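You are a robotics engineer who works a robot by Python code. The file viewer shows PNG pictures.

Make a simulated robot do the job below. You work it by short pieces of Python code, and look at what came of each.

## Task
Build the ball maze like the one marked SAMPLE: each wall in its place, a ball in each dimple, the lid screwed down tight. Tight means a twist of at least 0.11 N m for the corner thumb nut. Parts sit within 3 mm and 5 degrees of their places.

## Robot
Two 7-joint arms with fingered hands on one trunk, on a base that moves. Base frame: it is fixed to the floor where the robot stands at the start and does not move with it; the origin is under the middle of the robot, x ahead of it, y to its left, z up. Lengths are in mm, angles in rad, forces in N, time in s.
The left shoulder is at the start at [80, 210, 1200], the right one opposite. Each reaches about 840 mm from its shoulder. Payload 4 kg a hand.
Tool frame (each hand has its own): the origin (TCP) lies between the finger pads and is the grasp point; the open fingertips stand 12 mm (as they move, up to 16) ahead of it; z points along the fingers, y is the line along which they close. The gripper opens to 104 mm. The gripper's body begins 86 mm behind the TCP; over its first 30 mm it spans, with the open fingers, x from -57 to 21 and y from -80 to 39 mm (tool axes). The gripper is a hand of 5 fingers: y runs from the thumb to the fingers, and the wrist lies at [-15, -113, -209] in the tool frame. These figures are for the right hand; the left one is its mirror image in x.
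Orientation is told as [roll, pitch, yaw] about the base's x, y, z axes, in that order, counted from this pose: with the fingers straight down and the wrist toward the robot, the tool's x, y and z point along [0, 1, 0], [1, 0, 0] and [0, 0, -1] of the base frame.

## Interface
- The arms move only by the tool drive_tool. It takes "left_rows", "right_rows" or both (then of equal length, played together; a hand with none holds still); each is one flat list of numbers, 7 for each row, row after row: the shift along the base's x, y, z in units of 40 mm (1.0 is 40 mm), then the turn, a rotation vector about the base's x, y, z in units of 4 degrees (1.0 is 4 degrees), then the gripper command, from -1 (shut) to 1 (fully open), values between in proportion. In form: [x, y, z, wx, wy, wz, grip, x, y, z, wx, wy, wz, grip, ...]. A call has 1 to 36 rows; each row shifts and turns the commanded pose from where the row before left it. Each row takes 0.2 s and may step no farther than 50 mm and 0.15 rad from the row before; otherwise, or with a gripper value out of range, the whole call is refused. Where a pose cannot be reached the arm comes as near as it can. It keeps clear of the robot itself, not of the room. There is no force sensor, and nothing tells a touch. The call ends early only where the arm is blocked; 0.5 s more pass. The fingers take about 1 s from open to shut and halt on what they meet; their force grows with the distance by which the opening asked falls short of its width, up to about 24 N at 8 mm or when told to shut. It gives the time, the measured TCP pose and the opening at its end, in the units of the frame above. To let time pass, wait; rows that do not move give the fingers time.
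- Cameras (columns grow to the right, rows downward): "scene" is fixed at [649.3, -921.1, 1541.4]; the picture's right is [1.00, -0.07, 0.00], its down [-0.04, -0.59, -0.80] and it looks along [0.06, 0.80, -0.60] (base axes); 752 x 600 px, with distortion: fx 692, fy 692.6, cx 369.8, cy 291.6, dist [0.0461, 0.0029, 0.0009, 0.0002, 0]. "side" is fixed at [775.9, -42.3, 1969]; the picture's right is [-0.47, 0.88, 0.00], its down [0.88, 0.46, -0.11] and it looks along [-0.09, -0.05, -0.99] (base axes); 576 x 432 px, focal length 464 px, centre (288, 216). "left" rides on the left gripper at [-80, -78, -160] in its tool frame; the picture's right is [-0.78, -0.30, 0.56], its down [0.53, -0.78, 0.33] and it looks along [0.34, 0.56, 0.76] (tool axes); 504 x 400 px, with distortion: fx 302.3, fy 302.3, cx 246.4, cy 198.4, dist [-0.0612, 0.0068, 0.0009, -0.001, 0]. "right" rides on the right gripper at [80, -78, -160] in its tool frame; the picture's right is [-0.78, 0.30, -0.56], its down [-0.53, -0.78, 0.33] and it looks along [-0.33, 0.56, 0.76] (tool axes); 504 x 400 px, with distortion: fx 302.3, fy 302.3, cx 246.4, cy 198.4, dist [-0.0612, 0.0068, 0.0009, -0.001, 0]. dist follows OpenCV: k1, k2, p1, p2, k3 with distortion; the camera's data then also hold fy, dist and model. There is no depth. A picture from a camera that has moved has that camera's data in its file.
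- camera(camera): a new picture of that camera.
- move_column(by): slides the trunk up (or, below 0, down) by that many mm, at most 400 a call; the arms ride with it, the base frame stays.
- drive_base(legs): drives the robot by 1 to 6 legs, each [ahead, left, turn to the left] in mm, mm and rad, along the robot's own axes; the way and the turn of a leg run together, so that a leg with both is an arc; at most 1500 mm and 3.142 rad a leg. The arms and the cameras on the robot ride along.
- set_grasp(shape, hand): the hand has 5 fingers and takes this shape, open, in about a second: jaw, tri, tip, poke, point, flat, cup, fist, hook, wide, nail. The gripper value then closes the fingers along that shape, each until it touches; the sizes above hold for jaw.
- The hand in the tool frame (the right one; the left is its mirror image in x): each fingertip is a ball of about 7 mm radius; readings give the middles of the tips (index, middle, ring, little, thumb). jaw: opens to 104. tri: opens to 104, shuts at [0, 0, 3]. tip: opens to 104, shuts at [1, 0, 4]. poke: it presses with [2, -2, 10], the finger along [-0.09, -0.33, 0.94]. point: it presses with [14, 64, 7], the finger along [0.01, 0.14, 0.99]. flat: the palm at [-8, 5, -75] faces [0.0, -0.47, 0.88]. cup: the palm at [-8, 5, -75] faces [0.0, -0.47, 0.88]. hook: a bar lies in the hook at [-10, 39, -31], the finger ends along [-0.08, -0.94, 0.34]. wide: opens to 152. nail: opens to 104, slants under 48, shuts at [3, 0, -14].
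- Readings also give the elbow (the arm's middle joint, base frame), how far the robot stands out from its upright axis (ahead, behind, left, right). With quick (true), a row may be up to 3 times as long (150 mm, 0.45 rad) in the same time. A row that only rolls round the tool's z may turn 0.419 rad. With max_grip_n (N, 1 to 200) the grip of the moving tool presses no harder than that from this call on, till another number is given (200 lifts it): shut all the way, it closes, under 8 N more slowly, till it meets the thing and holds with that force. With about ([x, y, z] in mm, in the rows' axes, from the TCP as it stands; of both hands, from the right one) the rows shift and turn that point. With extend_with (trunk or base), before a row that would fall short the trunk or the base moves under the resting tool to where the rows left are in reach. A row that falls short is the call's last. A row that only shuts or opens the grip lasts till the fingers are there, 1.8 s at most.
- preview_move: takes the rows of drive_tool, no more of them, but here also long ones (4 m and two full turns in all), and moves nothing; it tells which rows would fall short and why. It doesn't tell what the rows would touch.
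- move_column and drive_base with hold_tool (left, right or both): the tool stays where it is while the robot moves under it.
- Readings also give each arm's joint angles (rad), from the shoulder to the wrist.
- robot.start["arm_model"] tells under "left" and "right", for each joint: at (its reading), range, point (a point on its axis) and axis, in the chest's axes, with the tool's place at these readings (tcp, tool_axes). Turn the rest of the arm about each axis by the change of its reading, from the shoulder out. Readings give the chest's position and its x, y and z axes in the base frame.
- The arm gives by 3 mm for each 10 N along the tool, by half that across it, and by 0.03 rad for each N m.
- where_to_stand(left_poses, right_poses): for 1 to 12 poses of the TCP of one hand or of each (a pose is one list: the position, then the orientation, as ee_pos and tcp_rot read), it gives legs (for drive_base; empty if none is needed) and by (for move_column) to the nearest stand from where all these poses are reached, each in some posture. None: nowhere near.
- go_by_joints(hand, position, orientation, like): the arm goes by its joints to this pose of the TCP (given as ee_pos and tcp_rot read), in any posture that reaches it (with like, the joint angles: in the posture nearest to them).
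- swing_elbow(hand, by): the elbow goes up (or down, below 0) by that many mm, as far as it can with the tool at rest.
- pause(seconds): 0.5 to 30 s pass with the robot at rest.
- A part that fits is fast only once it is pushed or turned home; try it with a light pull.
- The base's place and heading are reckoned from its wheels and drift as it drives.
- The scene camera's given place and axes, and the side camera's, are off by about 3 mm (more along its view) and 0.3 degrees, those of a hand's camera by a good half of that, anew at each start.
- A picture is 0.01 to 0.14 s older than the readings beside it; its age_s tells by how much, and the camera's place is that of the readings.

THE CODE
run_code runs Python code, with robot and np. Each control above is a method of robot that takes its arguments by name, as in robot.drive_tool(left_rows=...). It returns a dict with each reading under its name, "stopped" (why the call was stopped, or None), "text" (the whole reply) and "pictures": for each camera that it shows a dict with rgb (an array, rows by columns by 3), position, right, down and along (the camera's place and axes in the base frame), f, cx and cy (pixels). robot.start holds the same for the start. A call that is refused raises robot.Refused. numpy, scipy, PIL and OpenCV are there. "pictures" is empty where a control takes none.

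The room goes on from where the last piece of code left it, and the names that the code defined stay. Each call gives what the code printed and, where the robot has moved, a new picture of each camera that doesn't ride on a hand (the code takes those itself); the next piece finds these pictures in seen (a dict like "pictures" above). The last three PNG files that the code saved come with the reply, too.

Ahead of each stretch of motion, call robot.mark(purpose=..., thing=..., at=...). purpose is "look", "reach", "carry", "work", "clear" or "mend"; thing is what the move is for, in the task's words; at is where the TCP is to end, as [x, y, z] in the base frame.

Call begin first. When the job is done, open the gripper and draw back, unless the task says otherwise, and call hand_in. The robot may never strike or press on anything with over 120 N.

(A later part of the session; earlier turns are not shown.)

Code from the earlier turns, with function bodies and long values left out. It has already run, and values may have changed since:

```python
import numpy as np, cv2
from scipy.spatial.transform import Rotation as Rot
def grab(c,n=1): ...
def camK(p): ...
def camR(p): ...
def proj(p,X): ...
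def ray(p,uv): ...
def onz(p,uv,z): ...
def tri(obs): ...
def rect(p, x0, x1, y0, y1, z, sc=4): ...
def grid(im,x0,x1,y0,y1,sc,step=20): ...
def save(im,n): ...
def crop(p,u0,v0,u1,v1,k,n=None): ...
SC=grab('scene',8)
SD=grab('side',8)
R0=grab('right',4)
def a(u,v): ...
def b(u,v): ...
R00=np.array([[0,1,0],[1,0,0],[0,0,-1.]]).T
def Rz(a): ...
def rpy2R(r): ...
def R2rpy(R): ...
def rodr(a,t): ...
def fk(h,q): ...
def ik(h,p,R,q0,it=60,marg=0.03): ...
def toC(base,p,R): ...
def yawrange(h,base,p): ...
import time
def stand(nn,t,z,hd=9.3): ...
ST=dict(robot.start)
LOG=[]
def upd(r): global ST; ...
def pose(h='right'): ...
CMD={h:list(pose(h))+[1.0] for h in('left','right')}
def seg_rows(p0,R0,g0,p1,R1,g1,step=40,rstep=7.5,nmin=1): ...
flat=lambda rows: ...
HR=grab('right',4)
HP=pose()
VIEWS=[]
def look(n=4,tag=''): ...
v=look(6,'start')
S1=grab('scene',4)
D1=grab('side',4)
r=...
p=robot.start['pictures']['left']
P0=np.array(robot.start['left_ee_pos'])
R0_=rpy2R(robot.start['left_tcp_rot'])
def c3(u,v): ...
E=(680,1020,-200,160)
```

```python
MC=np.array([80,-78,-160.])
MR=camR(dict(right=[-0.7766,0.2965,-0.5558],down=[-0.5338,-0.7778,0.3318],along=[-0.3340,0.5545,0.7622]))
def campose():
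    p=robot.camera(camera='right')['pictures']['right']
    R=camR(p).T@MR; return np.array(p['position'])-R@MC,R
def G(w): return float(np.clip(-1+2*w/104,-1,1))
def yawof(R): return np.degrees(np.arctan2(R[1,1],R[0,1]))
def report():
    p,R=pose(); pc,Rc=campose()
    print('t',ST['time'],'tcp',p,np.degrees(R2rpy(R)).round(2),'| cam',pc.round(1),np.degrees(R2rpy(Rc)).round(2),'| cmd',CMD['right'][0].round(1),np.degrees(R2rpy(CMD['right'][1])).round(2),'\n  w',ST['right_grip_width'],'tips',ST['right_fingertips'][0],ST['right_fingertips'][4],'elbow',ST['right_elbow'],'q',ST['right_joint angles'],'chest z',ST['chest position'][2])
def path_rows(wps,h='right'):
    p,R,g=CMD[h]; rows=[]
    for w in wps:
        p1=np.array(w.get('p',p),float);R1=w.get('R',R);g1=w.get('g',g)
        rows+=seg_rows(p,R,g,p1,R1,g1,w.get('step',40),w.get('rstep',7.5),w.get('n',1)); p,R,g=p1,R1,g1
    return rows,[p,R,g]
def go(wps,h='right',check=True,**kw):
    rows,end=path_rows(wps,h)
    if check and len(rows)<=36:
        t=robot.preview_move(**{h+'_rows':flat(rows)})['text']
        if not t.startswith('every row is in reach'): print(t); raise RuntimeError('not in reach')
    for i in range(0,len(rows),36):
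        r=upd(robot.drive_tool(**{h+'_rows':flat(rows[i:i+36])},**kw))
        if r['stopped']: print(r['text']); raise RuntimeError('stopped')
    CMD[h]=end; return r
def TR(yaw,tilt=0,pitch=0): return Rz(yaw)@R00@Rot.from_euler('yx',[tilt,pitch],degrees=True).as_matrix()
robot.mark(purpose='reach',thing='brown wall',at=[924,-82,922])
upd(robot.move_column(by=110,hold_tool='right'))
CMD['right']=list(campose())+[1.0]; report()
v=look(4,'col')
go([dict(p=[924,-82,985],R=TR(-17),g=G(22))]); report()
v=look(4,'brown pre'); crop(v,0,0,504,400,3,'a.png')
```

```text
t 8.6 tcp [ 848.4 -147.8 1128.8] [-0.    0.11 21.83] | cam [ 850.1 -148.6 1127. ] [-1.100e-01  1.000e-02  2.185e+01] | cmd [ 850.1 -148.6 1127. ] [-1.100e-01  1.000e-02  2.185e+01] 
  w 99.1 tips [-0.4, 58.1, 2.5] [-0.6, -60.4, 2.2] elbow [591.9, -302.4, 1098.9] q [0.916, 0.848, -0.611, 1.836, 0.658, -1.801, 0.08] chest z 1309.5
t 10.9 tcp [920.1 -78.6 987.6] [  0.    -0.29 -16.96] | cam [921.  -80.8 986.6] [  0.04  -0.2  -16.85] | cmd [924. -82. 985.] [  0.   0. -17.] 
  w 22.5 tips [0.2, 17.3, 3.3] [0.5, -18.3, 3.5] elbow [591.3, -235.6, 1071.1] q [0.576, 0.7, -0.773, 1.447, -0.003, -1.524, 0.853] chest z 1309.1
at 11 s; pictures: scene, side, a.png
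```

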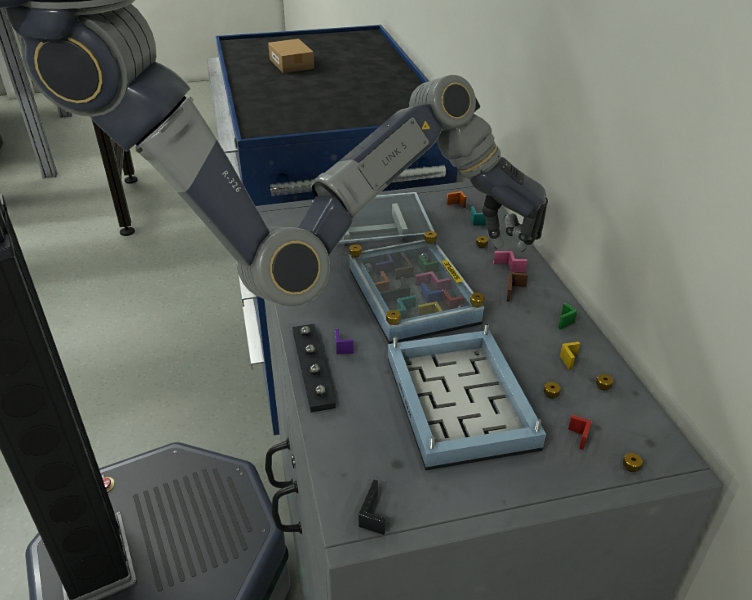

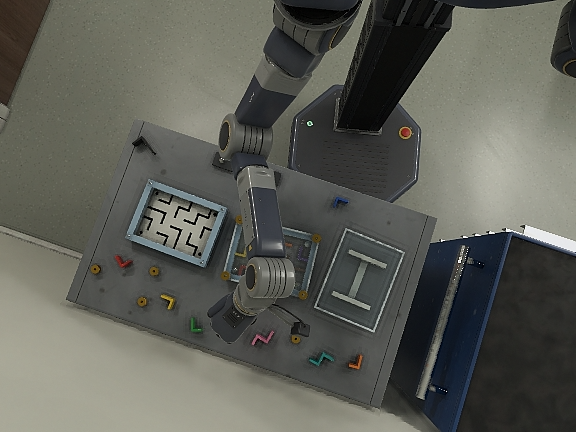

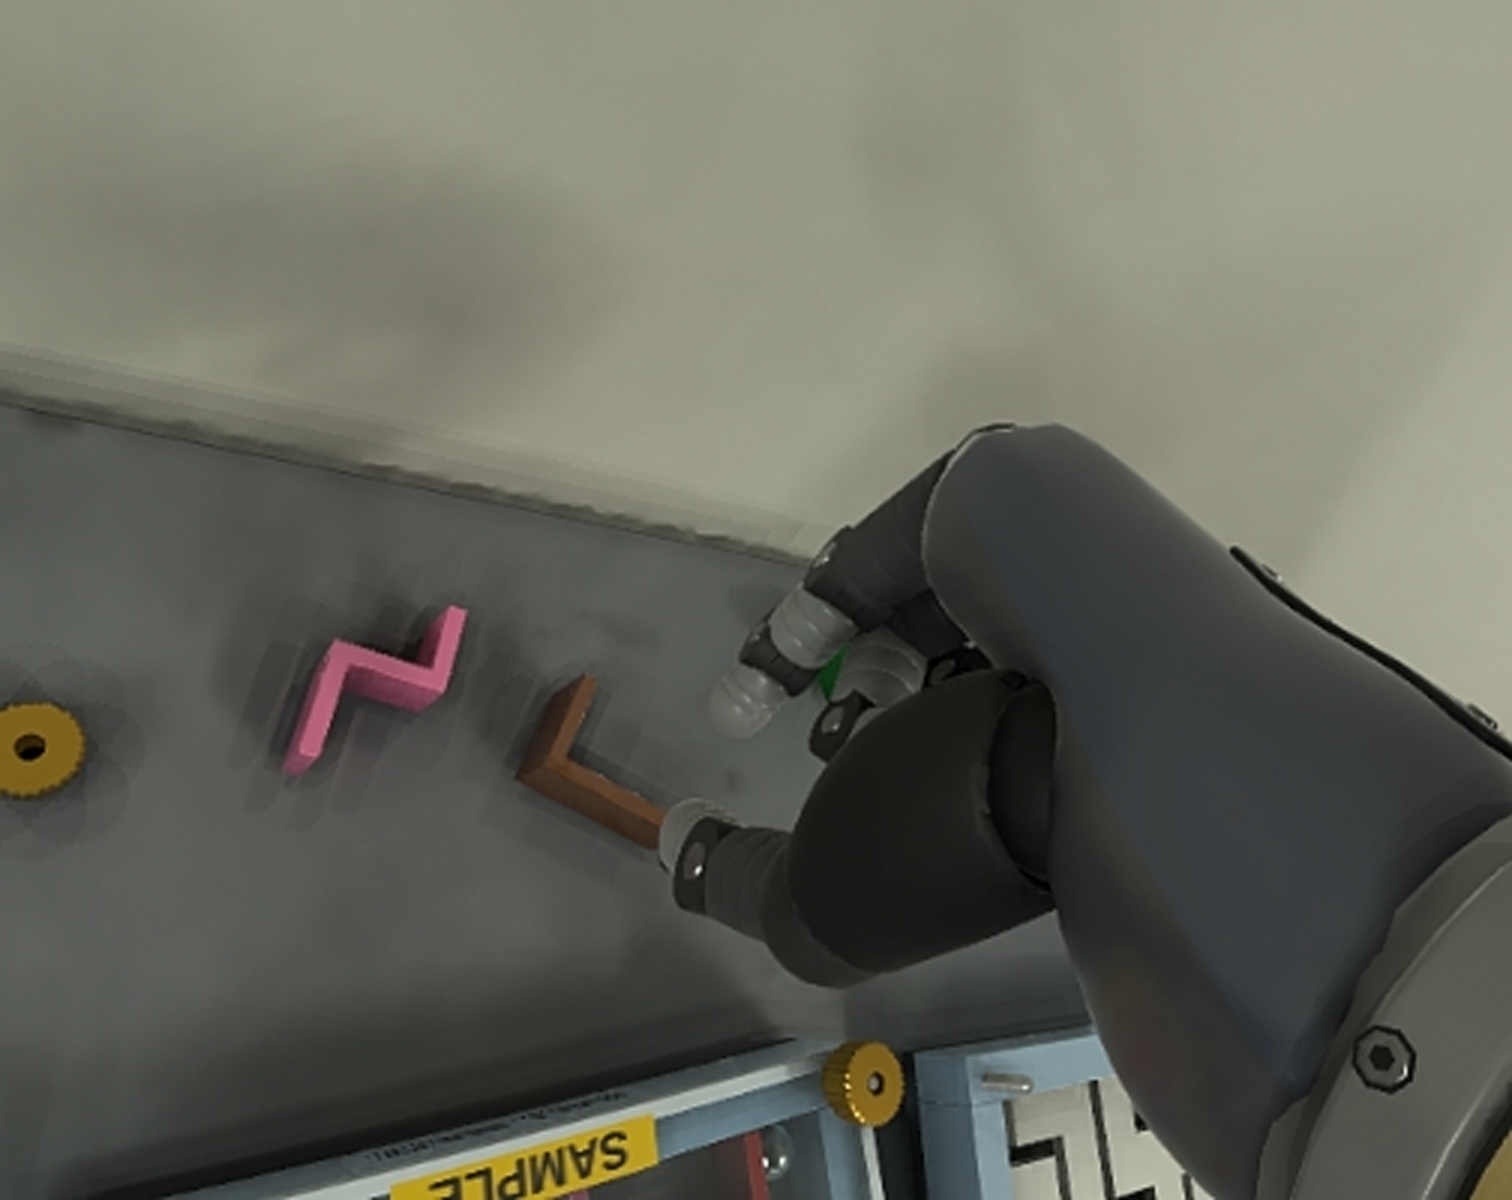

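```python
from scipy.ndimage import map_coordinates, gaussian_filter, gaussian_filter1d
SH=dict(P=24.0,T=4.2,H=21.0,ef=2.0,er=2.6,GW=5.2,gf=2.5,zf=14.0,zr=30.0,ri=2.0,ro=11.5,sx=88.0,sy=64.0)
# nodes: first end is the short (rim/butt) end
WN={'red':[(1,0),(1,1),(2,1)],'blue':[(2,1),(2,2),(3,2)],'yellow':[(0,2),(1,2),(1,3)],'teal':[(1,5),(1,4),(2,4),(2,3)],'black':[(3,5),(3,3),(4,3)],'orange':[(4,5),(4,4),(5,4)],'purple':[(7,3),(6,3),(6,4)],'brown':[(7,2),(5,2),(5,3)],'green':[(5,0),(5,1),(6,1)],'pink':[(3,0),(3,1),(4,1),(4,2)]}
def wline(k,sh,e0,e1):
    N=(np.array(WN[k],float)-WN[k][1])*sh['P']; D=np.diff(N,axis=0); D/=np.linalg.norm(D,axis=1)[:,None]
    N[0]+=D[0]*e0; N[-1]+=D[-1]*e1; return N,D
def outline(N,D,T):
    Nn=np.c_[-D[:,1],D[:,0]]; M=np.vstack([Nn[0],Nn[:-1]+Nn[1:],Nn[-1]])
    return np.vstack([N-M*T/2,(N+M*T/2)[::-1]])
def wboxes(N,D,T,z0,z1):
    B=[]
    for i in range(len(D)):
        a_=N[i]-(D[i]*T/2 if i>0 else 0); b_=N[i+1]+(D[i]*T/2 if i<len(D)-1 else 0); w=np.abs(D[i][::-1])*T/2
        B.append((np.r_[np.minimum(a_,b_)-w,z0],np.r_[np.maximum(a_,b_)+w,z1]))
    return B
def wall_model(k,sh):
    N,D=wline(k,sh,sh['er'],sh['ef']); O=outline(N,D,sh['T']); m=len(O)
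    top=np.c_[O,np.full(m,sh['H'])]; bot=np.c_[O,np.zeros(m)]
    A=np.vstack([top,bot,bot]); B=np.vstack([np.roll(top,-1,0),np.roll(bot,-1,0),top])
    return A,B,wboxes(N,D,sh['T'],0,sh['H'])
def node(k,sh): return (np.array(WN[k][1],float)-[3.5,2.5])*sh['P']
def rectE(a_,b_,z):
    C=np.array([[-a_,-b_,z],[a_,-b_,z],[a_,b_,z],[-a_,b_,z]]); return C,np.roll(C,-1,0)
def maze_model(k,sh):
    A=[];B=[];P=sh['P']
    for w in WN:
        N,D=wline(w,sh,sh['ri'],sh['gf']); O=outline(N,D,sh['GW'])+node(w,sh); O=np.c_[O,np.full(len(O),sh['zf'])]
        A.append(O[:-1]);B.append(O[1:])
    ai,bi,ao,bo=3.5*P-sh['ri'],2.5*P-sh['ri'],3.5*P+sh['ro'],2.5*P+sh['ro']
    for e in(rectE(ai,bi,sh['zr']),rectE(ao,bo,sh['zr']),rectE(ai,bi,sh['zf'])): A.append(e[0]);B.append(e[1])
    z0,z1=0,sh['zr']
    bx=[(np.array([-ao,-bo,z0]),np.array([-ai,bo,z1])),(np.array([ai,-bo,z0]),np.array([ao,bo,z1])),(np.array([-ao,-bo,z0]),np.array([ao,-bi,z1])),(np.array([-ao,bi,z0]),np.array([ao,bo,z1]))]
    return np.vstack(A),np.vstack(B),bx
MZ_OWNER=[w for w in WN for _ in range(2*len(WN[w])-1)]+['rim']*12
def model(k,sh): return maze_model(k,sh) if k=='maze' else wall_model(k,sh)
def occl(X,c,boxes,eps=0.15):
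    d=c-X; d=np.where(np.abs(d)<1e-9,1e-9,d); o=np.zeros(len(X),bool)
    for lo,hi in boxes:
        t0=(lo+eps-X)/d;t1=(hi-eps-X)/d
        tn=np.minimum(t0,t1).max(1);tf=np.maximum(t0,t1).min(1); o|=(tf>np.maximum(tn,0))&(tn<1)
    return o
def T4(R,p):
    T=np.eye(4);T[:3,:3]=R;T[:3,3]=p;return T
def app(T,X): return np.asarray(X)@T[:3,:3].T+T[:3,3]
inv=np.linalg.inv
def camT(p): return T4(camR(p).T,p['position'])   # camera->world
def projC(p,Y):
    K,d=camK(p); x=Y[...,0]/Y[...,2]; y=Y[...,1]/Y[...,2]; r2=x*x+y*y; k=1+d[0]*r2+d[1]*r2*r2
    return np.stack([K[0,0]*(x*k+2*d[2]*x*y+d[3]*(r2+2*x*x))+K[0,2],K[1,1]*(y*k+d[2]*(r2+2*y*y)+2*d[3]*x*y)+K[1,2]],-1)
def withT(p,T):
    q=dict(p); q['position']=T[:3,3];q['right'],q['down'],q['along']=T[:3,:3].T; return q
def dT(x): return T4(Rot.from_rotvec(np.radians(x[3:6])).as_matrix(),x[:3])
def samples(p,Tco,A,B,boxes,sp=3.0,mask=None,keep=None,endm=1.5):
    ua,ub=projC(p,app(Tco,A)),projC(p,app(Tco,B)); I=[];TT=[]
    for i in range(len(A)):
        L=np.linalg.norm(ua[i]-ub[i])
        if (keep is not None and not keep[i]) or L<2*endm+1 or L>3000: continue
        m=max(1,int((L-2*endm)/sp)); t=(endm+(np.arange(m)+.5)/m*(L-2*endm))/L; I+=[i]*m;TT+=list(t)
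    I=np.array(I,int);TT=np.array(TT)
    if len(I)==0: return I,TT,np.zeros((0,2)),np.zeros((0,2))
    X=A[I]+(B[I]-A[I])*TT[:,None]; Y=app(Tco,X); u=projC(p,Y); d=projC(p,app(Tco,X+(B[I]-A[I])*.01))-u; d/=np.linalg.norm(d,axis=1)[:,None]
    h,w=p['rgb'].shape[:2]
    ok=~occl(X,inv(Tco)[:3,3],boxes)&(Y[:,2]>20)&(u[:,0]>4)&(u[:,0]<w-5)&(u[:,1]>4)&(u[:,1]<h-5)&(np.hypot(Y[:,0],Y[:,1])<1.4*Y[:,2])
    if mask is not None:
        ui=np.clip(u.round().astype(int),0,[w-1,h-1]); ok&=~mask[ui[:,1],ui[:,0]]
    return I[ok],TT[ok],u[ok],np.c_[-d[ok,1],d[ok,0]]
def measure(p,u,nr,rad=2.0,thr=4.0):
    if 'f32' not in p: p['f32']=[np.asarray(__import__('scipy').ndimage.spline_filter(p['rgb'][...,c].astype(float),3)) for c in range(3)]
    s=np.arange(-rad-1.5,rad+1.51,.125); tg=np.c_[nr[:,1],-nr[:,0]]
    Q=u[:,None,None,:]+s[None,:,None,None]*nr[:,None,None,:]+np.array([-1,0,1.])[None,None,:,None]*tg[:,None,None,:]
    pr=np.stack([map_coordinates(f,[Q[...,1],Q[...,0]],order=3,prefilter=False,mode='nearest').mean(2) for f in p['f32']],-1)
    g=np.linalg.norm(gaussian_filter1d(pr,3,axis=1,order=1,mode='nearest')*8,axis=2)/1.732
    pk=(g[:,1:-1]>g[:,:-2])&(g[:,1:-1]>=g[:,2:])&(np.abs(s[1:-1])<=rad)
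    sc=np.where(pk,np.sqrt(g[:,1:-1])*np.exp(-.5*(s[1:-1]/(rad*.7))**2),0); j=sc.argmax(1)+1; ii=np.arange(len(u))
    den=g[ii,j-1]-2*g[ii,j]+g[ii,j+1]; off=s[j]+.125*np.where(den<-1e-9,.5*(g[ii,j-1]-g[ii,j+1])/np.minimum(den,-1e-9),0)
    st=np.where(sc.max(1)>0,g[ii,j],0)
    return off,np.where(st>thr,np.minimum(1,st/15),0)
def overlay(p,items,box=None,k=6,name=None):
    us=[]
    for Tco,(A,B,bx) in items:
        I,t,u,_=samples(p,Tco,A,B,bx,sp=1.5,endm=0.0); us.append(u)
    u=np.vstack(us)
    if box is None: box=(max(0,int(u[:,0].min())-12),max(0,int(u[:,1].min())-12),int(u[:,0].max())+13,int(u[:,1].max())+13)
    im=crop(p,*box,k).copy()
    for x,y in u: cv2.circle(im,(int((x-box[0]+.5)*k),int((y-box[1]+.5)*k)),1,(0,255,255),-1)
    if name: save(im,name)
    return im
def handmask(p,poly):
    m=np.zeros(p['rgb'].shape[:2],np.uint8); cv2.fillPoly(m,[(np.array(poly)/3).astype(np.int32)],1); return cv2.dilate(m,np.ones((5,5),np.uint8))>0
BODY=[(1056,905),(1080,1040),(1130,1140),(1190,1200),(1512,1200),(1512,740),(1240,540),(1060,415),(985,420)]
VIEWS[0]['mask']=VIEWS[1]['mask']=handmask(v,BODY+[(860,470),(765,550),(780,590),(845,620),(805,760),(775,870),(690,950),(630,960),(578,1050),(585,1105),(630,1112),(735,1080),(870,1005)])
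VIEWS[2]['mask']=handmask(v,BODY+[(835,530),(708,700),(720,738),(805,735),(790,830),(700,795),(660,820),(675,905),(760,940),(830,992)])
ZT=904.0
THM=7.3-90
OBJ={'maze':[807.5,-309.5,THM]}
for k,(x,y,d) in dict(red=(951,-374,43),blue=(586,-15,182),yellow=(962,-234,93),teal=(936,115,99),black=(677,-480,-64),orange=(901,197,82),purple=(658,-206,-83),brown=(931,-67,22),green=(1000,-165,67),pink=(945,-32,189)).items(): OBJ[k]=[x,y,THM-d]
def objT(o,z=None): return T4(Rz(o[2]),[o[0],o[1],ZT if z is None else z])
for p,nm,box,k in((SD,'a.png',(70,120,400,390),4),(SC,'b.png',(270,180,640,545),4),(VIEWS[2],'c.png',(70,180,400,400),4)):
    overlay(p,[(inv(camT(p))@objT(o),model(kk,SH)) for kk,o in OBJ.items()],box,k,nm)
```

```text
at 11 s; pictures: a.png, b.png, c.png
```

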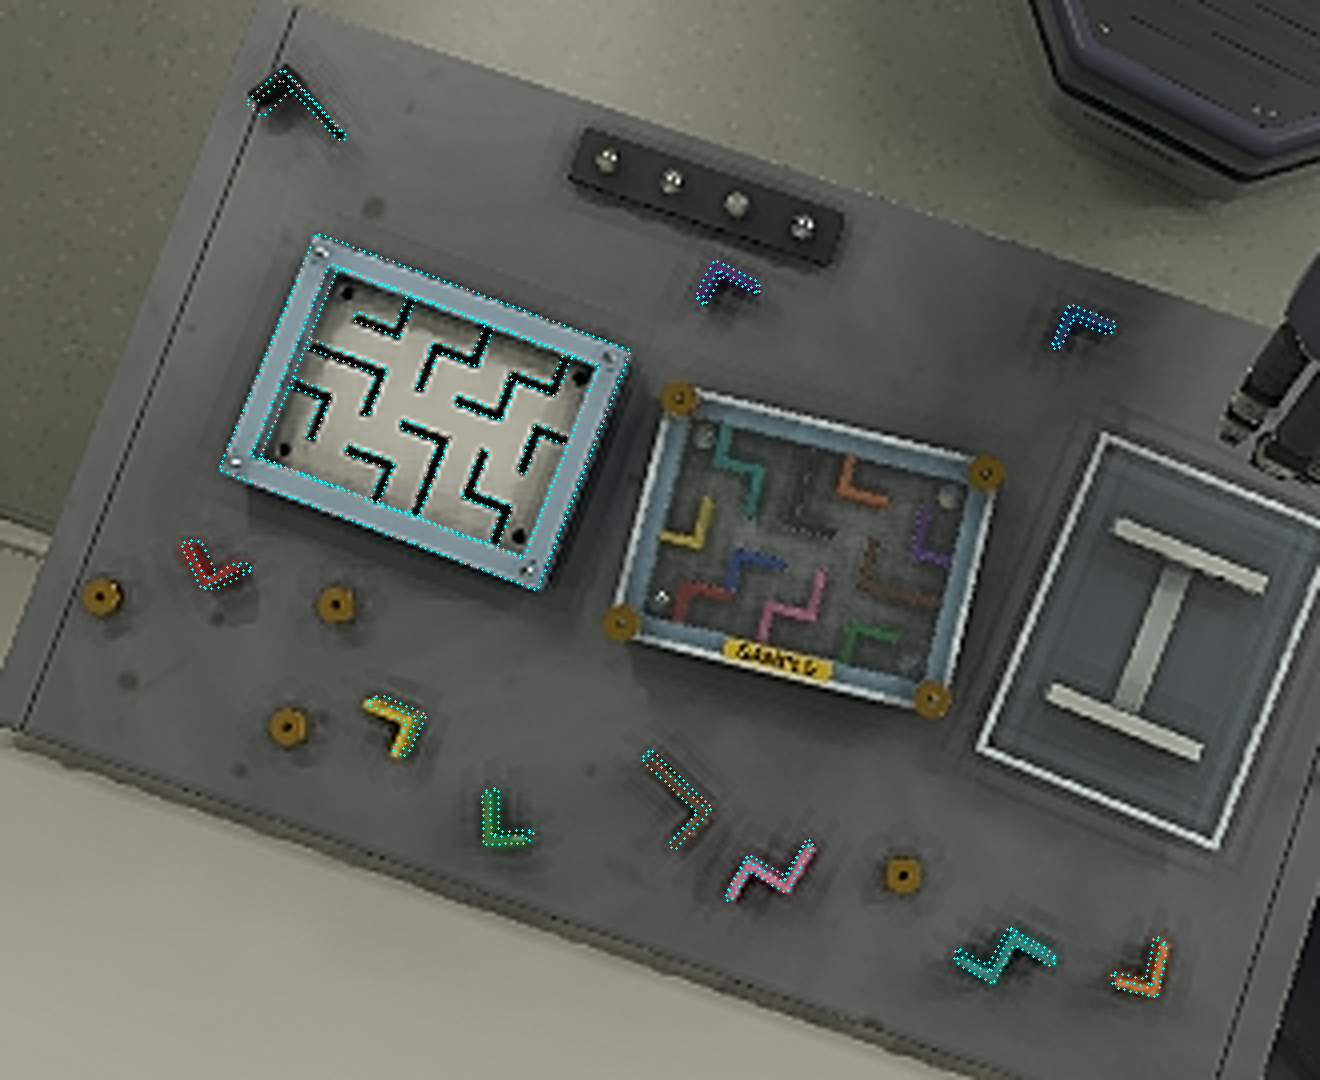

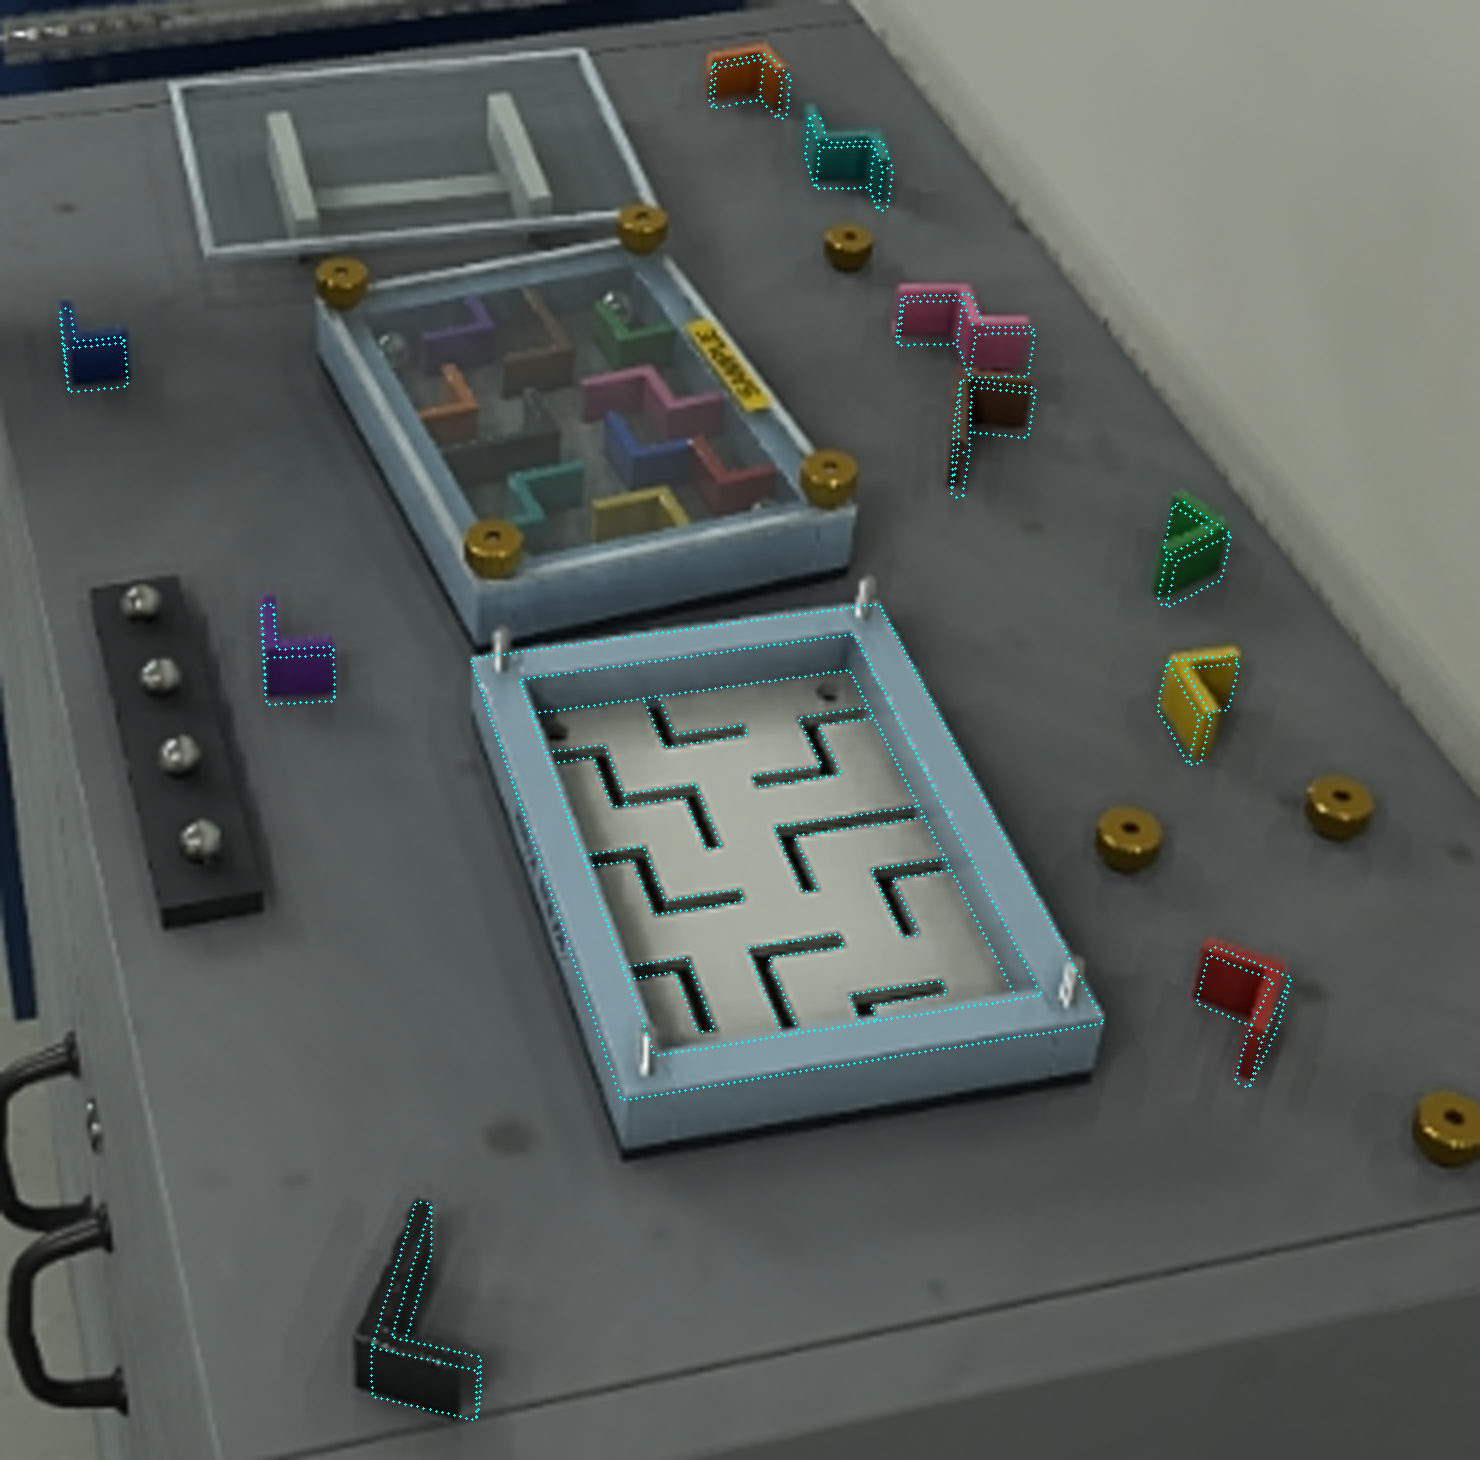

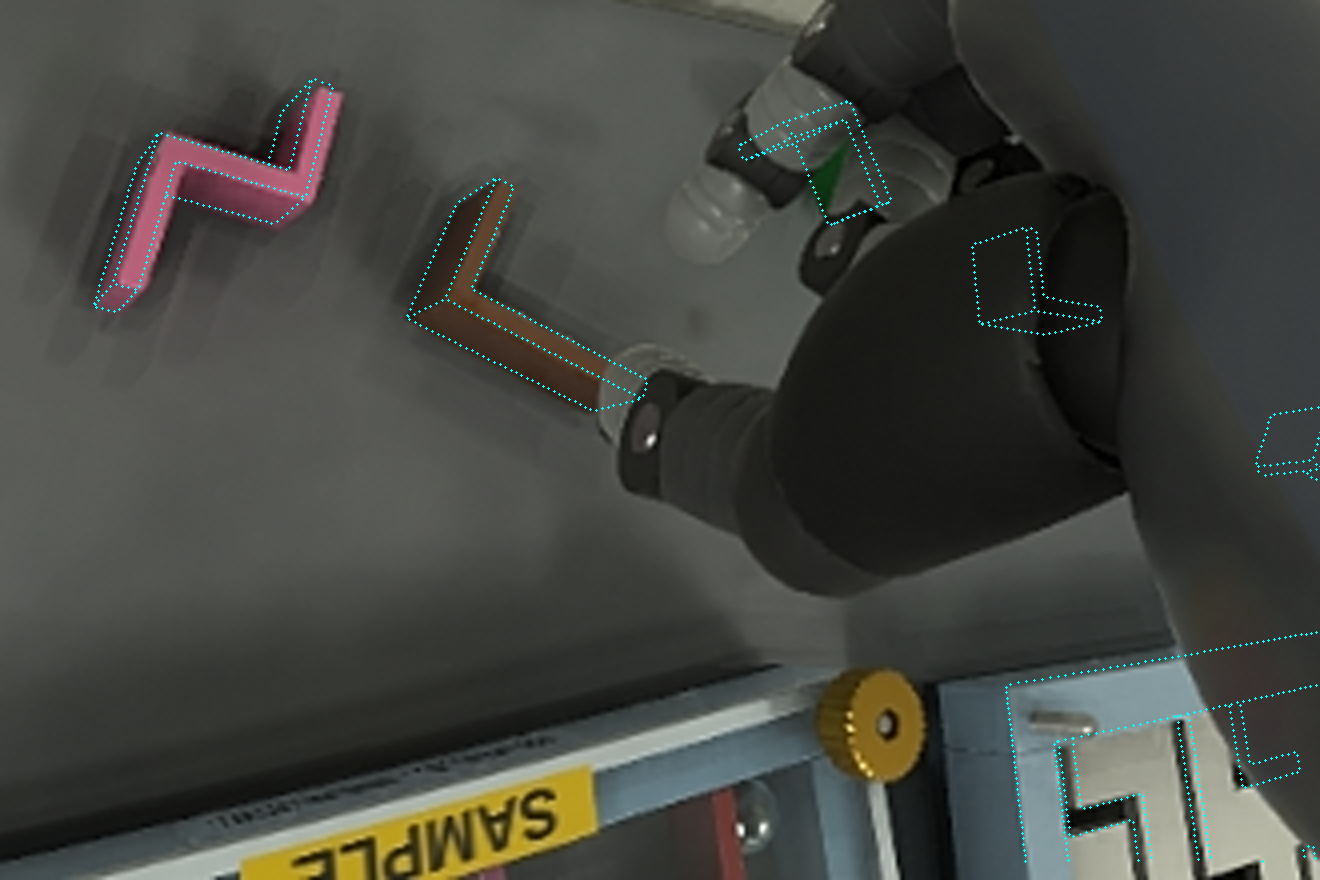

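```python
from scipy.sparse import lil_matrix
MOUNT=np.zeros(6)
for p in(SC,SD): p['fixed']=True; p['mask']=None; p['objs']=list(OBJ)
for p in VIEWS: p['objs']=list(OBJ)
for p in [SC,SD]+VIEWS: p['dx']=np.zeros(6)
def viewT(p,dx=None,mount=None):
    dx=p.get('dx',np.zeros(6)) if dx is None else dx
    T=camT(p)@dT(dx)
    return T if p.get('fixed') else T@dT(MOUNT if mount is None else mount)
def placed_boxes(names,sh):
    out=[]
    for w in names:
        for lo,hi in wall_model(w,sh)[2]:
            o=np.r_[node(w,sh),sh['zr']-.3-sh['H']]; out.append((lo+o-.8,hi+o+.8))
    return out
def collect(p,k,Tco,sh,rad,sp=3.0,extra=[]):
    A,B,bx=model(k,sh); keep=None
    if k=='maze':
        pl=p.get('placed',[]); keep=[o not in pl for o in MZ_OWNER]; bx=bx+placed_boxes(pl,sh)
    I,t,u,nr=samples(p,Tco,A,B,bx+list(extra),sp,p.get('mask'),keep)
    if len(I)<4: return None
    off,w=measure(p,u,nr,rad); ok=w>0
    if ok.sum()<4: return None
    return I[ok],t[ok],(u+off[:,None]*nr)[ok],nr[ok],w[ok]
def eres(p,Tco,A,B,M):
    I,t,m,nr,w=M; return ((projC(p,app(Tco,A[I]+(B[I]-A[I])*t[:,None]))-m)*nr).sum(1)
def gn(f,x0,nrob,c=0.4,it=4,eps=1e-3):
    # f returns (edge residuals px, weights, prior residuals)
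    x=np.array(x0,float)
    for _ in range(it):
        r,w,pr=f(x); J=np.zeros((len(r),len(x)));Jp=np.zeros((len(pr),len(x)))
        for i in range(len(x)):
            y=x.copy();y[i]+=eps;r2,_,p2=f(y);J[:,i]=(r2-r)/eps;Jp[:,i]=(p2-pr)/eps
        d=np.zeros(len(x))
        for _ in range(8):
            W=w/(1+((r+J@d)/c)**2)/0.6**2
            Hs=J.T@(J*W[:,None])+Jp.T@Jp+1e-6*np.eye(len(x)); d=-np.linalg.solve(Hs,J.T@(W*r)+Jp.T@pr)
        x+=d
        if np.abs(d).max()<0.01: break
    return x,np.sqrt(np.diag(inv(Hs))),f(x)[0]
def bundle(views,shk,rads=(3,2.5,2,1.5,1.2),verbose=True):
    global ZT,MOUNT
    names=[k for k in OBJ if any(k in p['objs'] for p in views)]
    for rad in rads:
        Ms=[(j,k,collect(p,k,inv(viewT(p))@objT(OBJ[k]),SH,rad)) for j,p in enumerate(views) for k in p['objs']]; Ms=[m for m in Ms if m[2] is not None]
        x0=np.r_[[SH[k] for k in shk],ZT,MOUNT,np.ravel([OBJ[k] for k in names]),np.ravel([p['dx'] for p in views])]
        ns=len(shk);no=ns+7;nv=no+3*len(names); cache={}
        W=np.concatenate([M[4]*(.5 if views[j].get('fixed') else 1) for j,k,M in Ms]); memo={}
        def f(x):
            key=tuple(x[:ns])
            if key not in cache:
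                sh=dict(SH);sh.update(zip(shk,x[:ns])); cache[key]={k:model(k,sh)[:2] for k in names}
            md=cache[key]; r=[];Tv={}
            for ii,(j,k,M) in enumerate(Ms):
                o=x[no+3*names.index(k):][:3]; dx=x[nv+6*j:][:6]; kk=(ii,key,tuple(o),tuple(dx),tuple(x[ns:no]))
                if kk not in memo:
                    if j not in Tv: Tv[j]=inv(viewT(views[j],dx,x[ns+1:no]))
                    memo[kk]=eres(views[j],Tv[j]@objT(o,x[ns]),*md[k],M)
                r.append(memo[kk])
            pr=[(x[:ns]-x0[:ns])/2,x[ns+1:no]/np.array([1.8,1.8,1.8,.2,.2,.2]),(x[no:nv]-x0[no:nv])/10]
            for j,p in enumerate(views): pr.append(x[nv+6*j:][:6]/(np.array([5,5,7,.5,.5,.5]) if p.get('fixed') else np.array([.8,.8,.8,.12,.12,.12])))
            return np.concatenate(r),W,np.concatenate(pr)
        x,sd,r=gn(f,x0,0,c=rad/4,it=2)
        SH.update(zip(shk,x[:ns]));ZT=x[ns];MOUNT=x[ns+1:no]
        for i,k in enumerate(names): OBJ[k]=list(x[no+3*i:][:3])
        for j,p in enumerate(views): p['dx']=x[nv+6*j:][:6]
    if verbose:
        print('n',len(r),'mad',np.median(np.abs(r)).round(3)); print({k:(round(SH[k],2),round(sd[i],2)) for i,k in enumerate(shk)},'ZT',ZT.round(2),sd[ns].round(2)); print('mount',MOUNT.round(2),sd[ns+1:no].round(2))
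        for k in names: print(k,np.round(OBJ[k],2),end='; ')
        print()
        for p in views: print(p.get('tag'),p['dx'].round(2))
OBJ['black'][0]-=4; OBJ['black'][1]-=2
t0=time.time()
bundle([SC,SD,VIEWS[0],VIEWS[2]],['H'],rads=(4,3,3))
bundle([SC,SD,VIEWS[0],VIEWS[2]],['P','T','H','ef','er','GW','gf','zf','zr','ri','ro'],rads=(2.5,2,1.5,1.2))
print(time.time()-t0)
for p,nm,box,k in((VIEWS[0],'a.png',(0,20,340,400),4),(SC,'b.png',(270,180,640,545),4),(VIEWS[2],'c.png',(70,180,400,400),4)):
    overlay(p,[(inv(viewT(p))@objT(o),model(kk,SH)) for kk,o in OBJ.items()],box,k,nm)
```

```text
n 1988 mad 0.269
{'H': (np.float64(22.83), np.float64(0.18))} ZT 899.81 1.8
mount [-1.68 -0.03 -0.67 -0.16  0.09 -0.3 ] [1.42 1.32 1.51 0.13 0.12 0.14]
maze [ 806.15 -313.26  -82.57]; red [ 949.34 -377.45 -121.31]; blue [ 584.9   -14.8  -263.86]; yellow [ 962.54 -238.93 -172.73]; teal [ 935.28  113.32 -181.12]; black [ 669.4  -482.77  -25.01]; orange [ 901.04  194.86 -168.83]; purple [ 655.76 -205.95   -0.68]; brown [ 930.41  -67.1  -105.64]; green [ 999.41 -167.89 -153.6 ]; pink [ 943.67  -32.98 -273.53]; 
None [-1.79  0.35 -7.94 -0.27  0.01  0.33]
None [ 2.24 -0.39 -1.87  0.11 -0.14  0.21]
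start [ 0.75  0.03 -1.19 -0.02 -0.14 -0.03]
brown pre [-1.08 -0.03  1.06 -0.04  0.18 -0.08]
n 1940 mad 0.114
{'P': (np.float64(23.88), np.float64(0.11)), 'T': (np.float64(4.76), np.float64(0.08)), 'H': (np.float64(21.8), np.float64(0.25)), 'ef': (np.float64(2.23), np.float64(0.23)), 'er': (np.float64(3.29), np.float64(0.28)), 'GW': (np.float64(5.44), np.float64(0.13)), 'gf': (np.float64(2.72), np.float64(0.36)), 'zf': (np.float64(11.65), np.float64(0.34)), 'zr': (np.float64(29.34), np.float64(0.38)), 'ri': (np.float64(2.55), np.float64(0.15)), 'ro': (np.float64(11.4), np.float64(0.15))} ZT 903.06 2.46
mount [-0.29  0.36 -0.48  0.04 -0.1  -0.11] [1.51 1.32 1.52 0.14 0.12 0.14]
maze [ 807.14 -310.53  -82.61]; red [ 948.82 -373.68 -120.59]; blue [ 588.59  -14.72 -262.85]; yellow [ 962.3  -236.76 -173.06]; teal [ 935.89  113.23 -181.21]; black [ 671.44 -478.92  -24.8 ]; orange [ 901.81  194.   -168.06]; purple [ 6.5820e+02 -2.0514e+02 -5.5000e-01]; brown [ 930.56  -66.58 -105.64]; green [ 999.09 -166.   -152.62]; pink [ 943.99  -32.55 -273.3 ]; 
None [-2.73 -1.42  0.71 -0.26  0.17  0.25]
None [ 0.08  0.37  3.09  0.02 -0.02  0.28]
start [ 0.13  0.28  0.    0.02 -0.05 -0.02]
brown pre [-0.19 -0.21 -0.1  -0.01  0.01 -0.02]
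3.548510789871216
at 11 s; pictures: a.png, b.png, c.png
```

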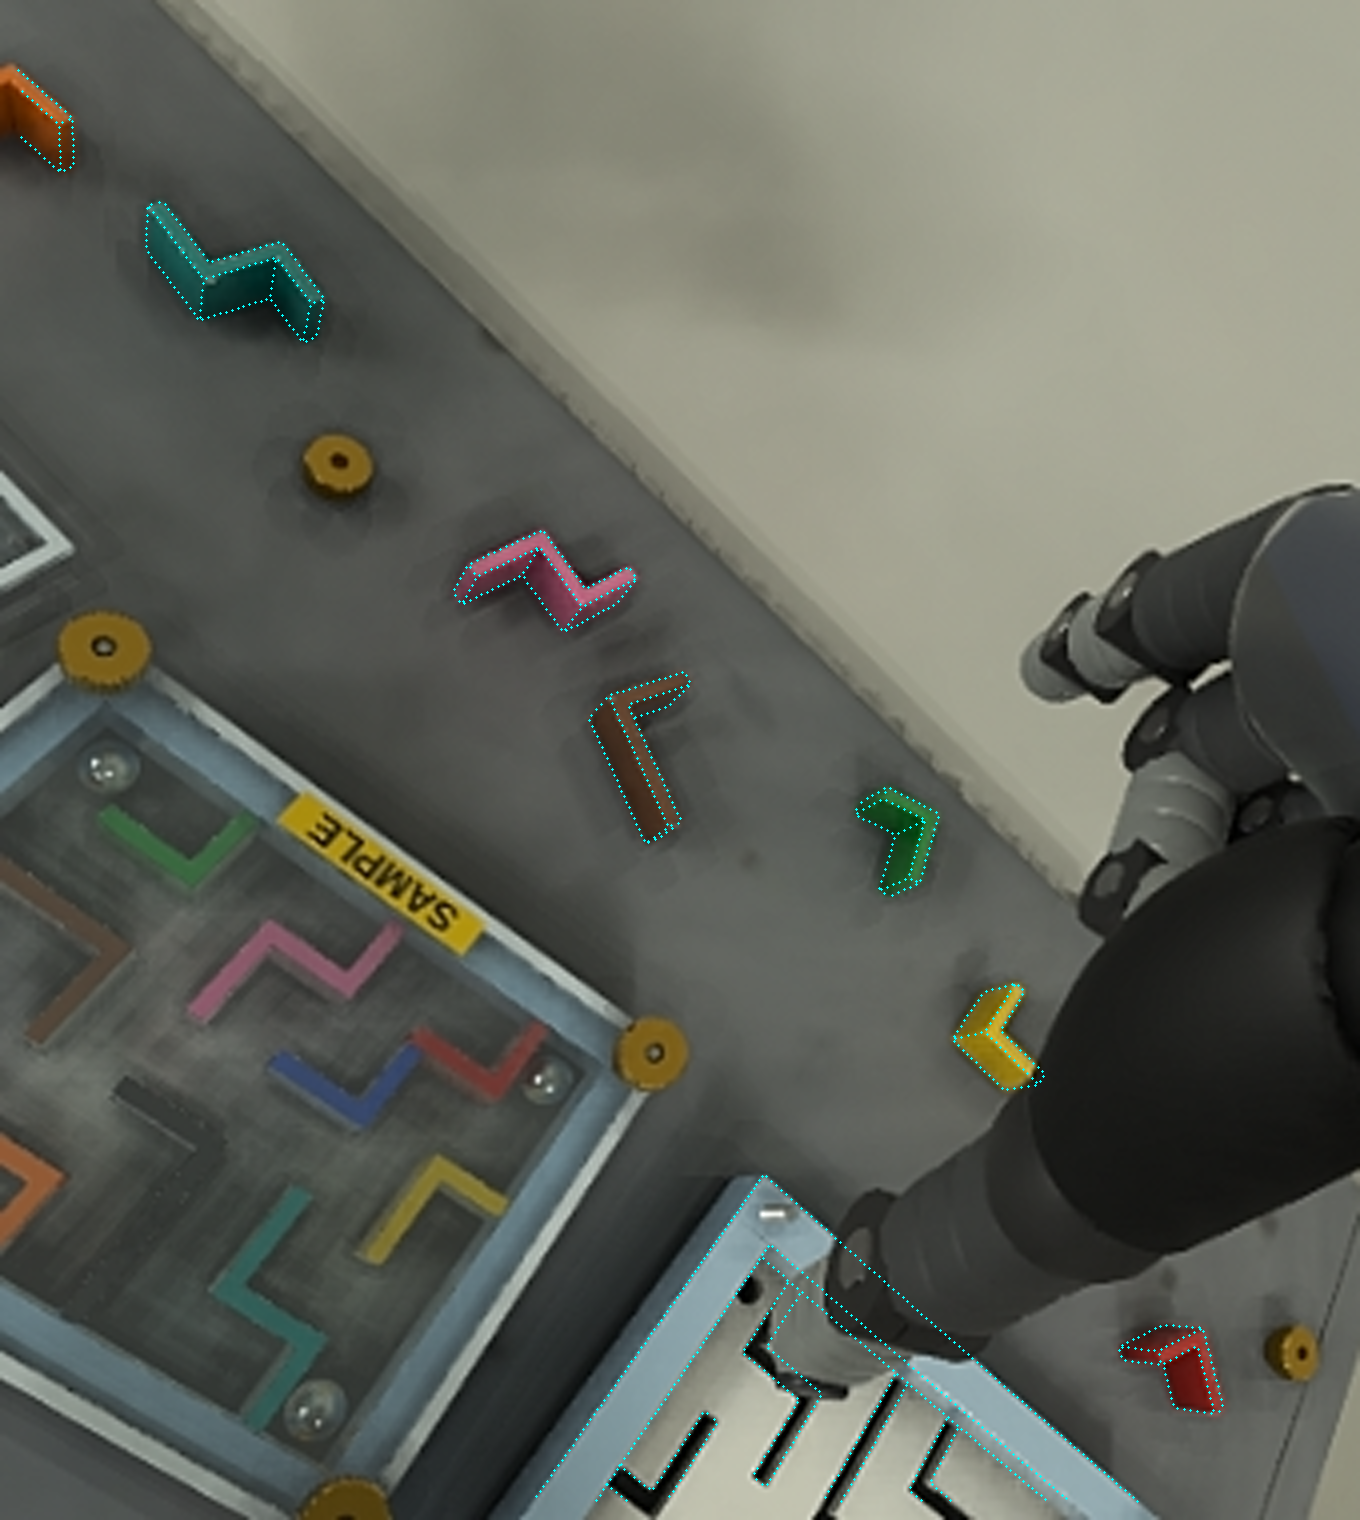

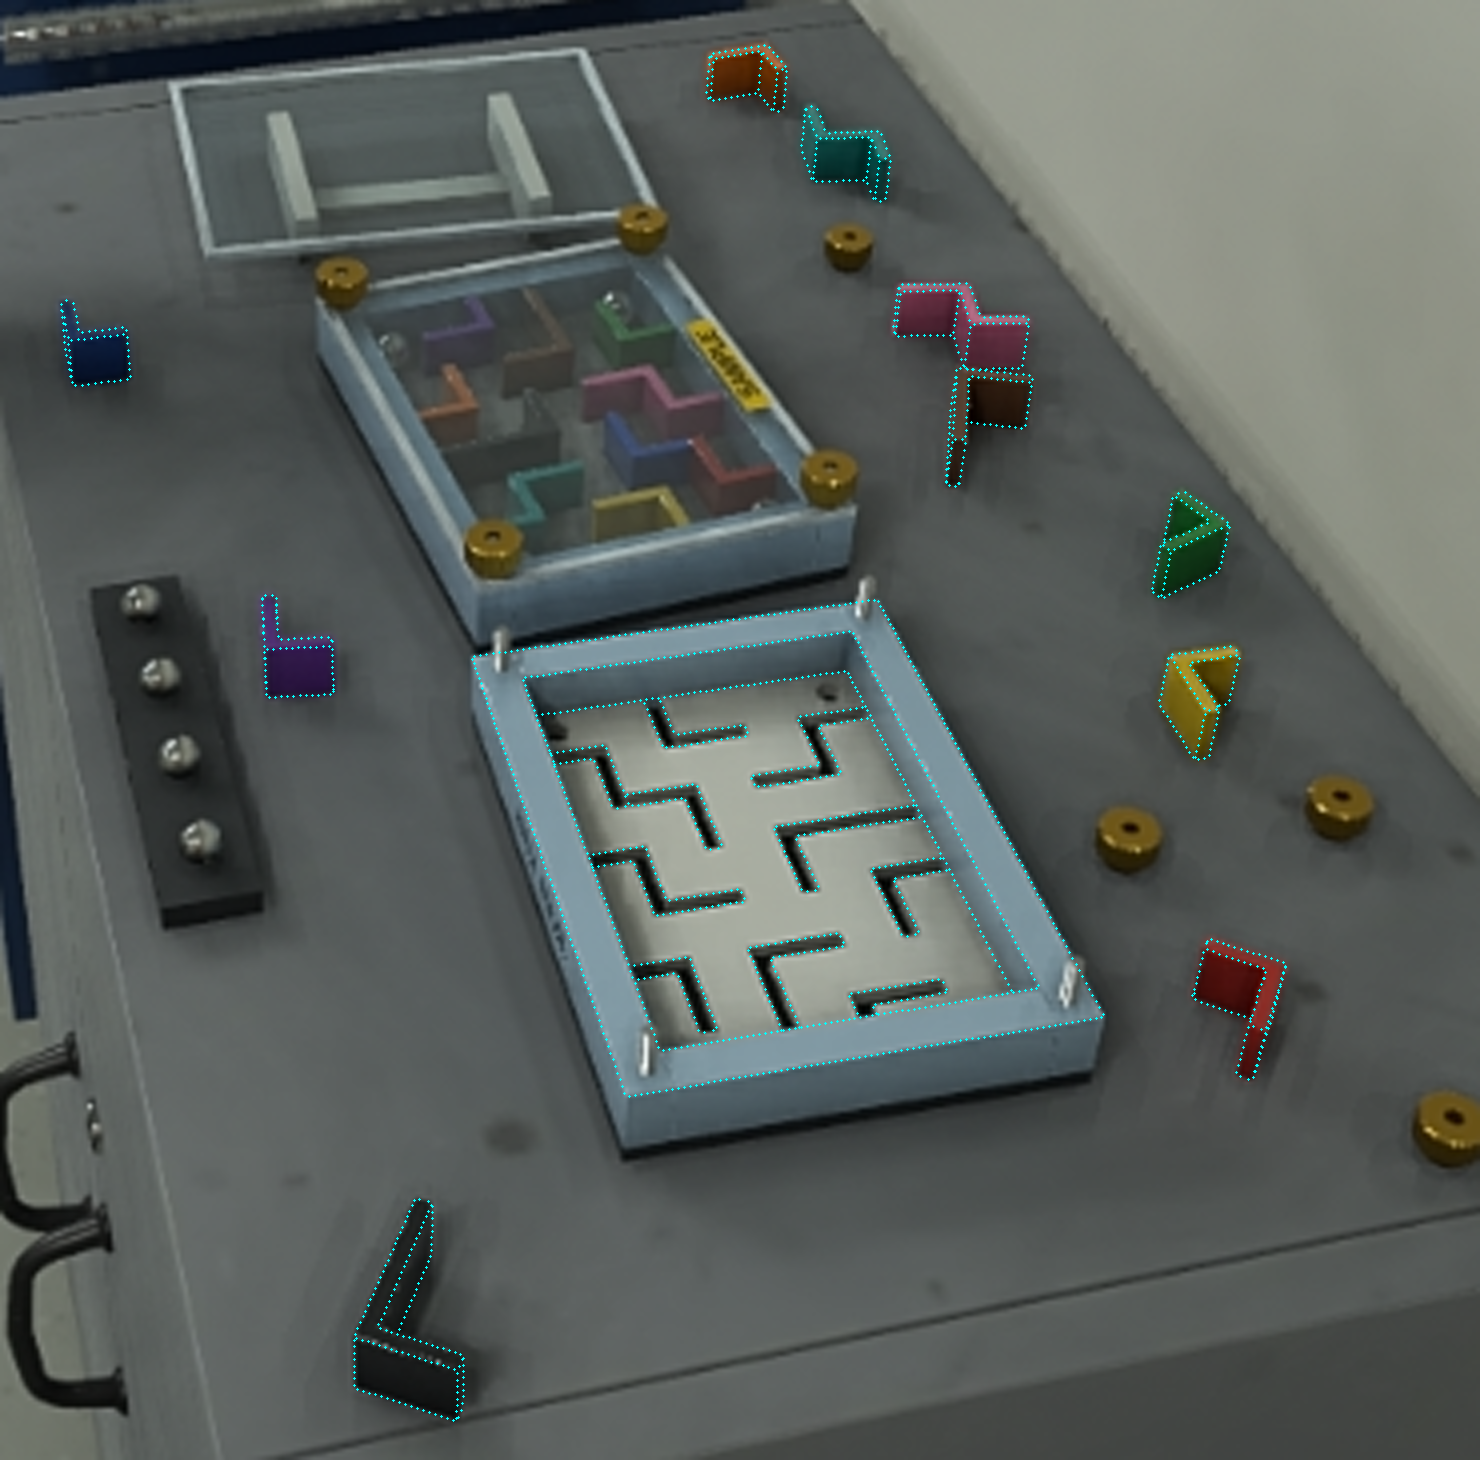

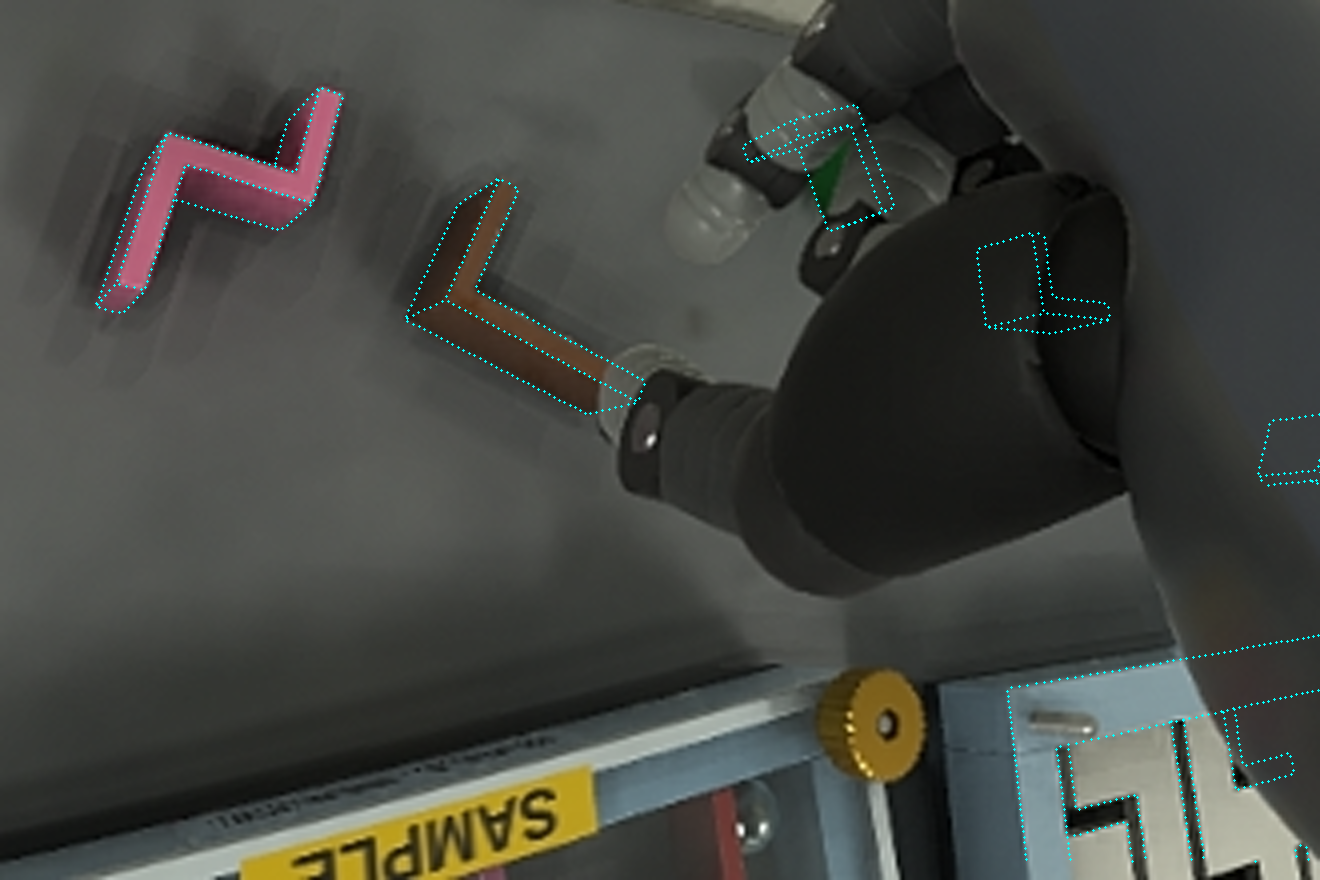

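```python
np.set_printoptions(suppress=True,linewidth=170)
MT=T4(MR.T,MC)  # camera->tool (given)
def toolT(p): return camT(p)@dT(p.get('dx',np.zeros(6)))@inv(MT)
def CT(): return MT@dT(MOUNT)  # true camera->tool
v=VIEWS[2]
def circ(im,p,Tct,X,r,box,k,col=(0,255,255)):
    Y=app(Tct,X); d=Y/np.linalg.norm(Y); e1=np.cross(d,[0,1,0]);e1/=np.linalg.norm(e1);e2=np.cross(d,e1); a_=np.linspace(0,2*np.pi,40)
    for x,y in projC(p,Y+r*(np.outer(np.cos(a_),e1)+np.outer(np.sin(a_),e2))): cv2.circle(im,(int((x-box[0]+.5)*k),int((y-box[1]+.5)*k)),1,col,-1)
box=(200,130,360,340);k=6; im=crop(v,*box,k).copy()
for t in v['tips']: circ(im,v,inv(CT()),t,7,box,k)
save(im,'a.png')
S2=grab('scene',6); S2.update(fixed=True,dx=SC['dx'])
box=(460,150,570,290);k=9; im=crop(S2,*box,k).copy()
for t in v['tips']: circ(im,S2,inv(viewT(S2))@toolT(v),t,7,box,k)
save(im,'b.png'); print(v['tips'])
```

```text
[[  0.2  17.3   3.3]
 [ -9.6  -3.7 -46.9]
 [-24.3  -7.  -54.9]
 [-36.   -7.8 -61.8]
 [  0.5 -18.3   3.5]]
at 11 s; pictures: a.png, b.png
```

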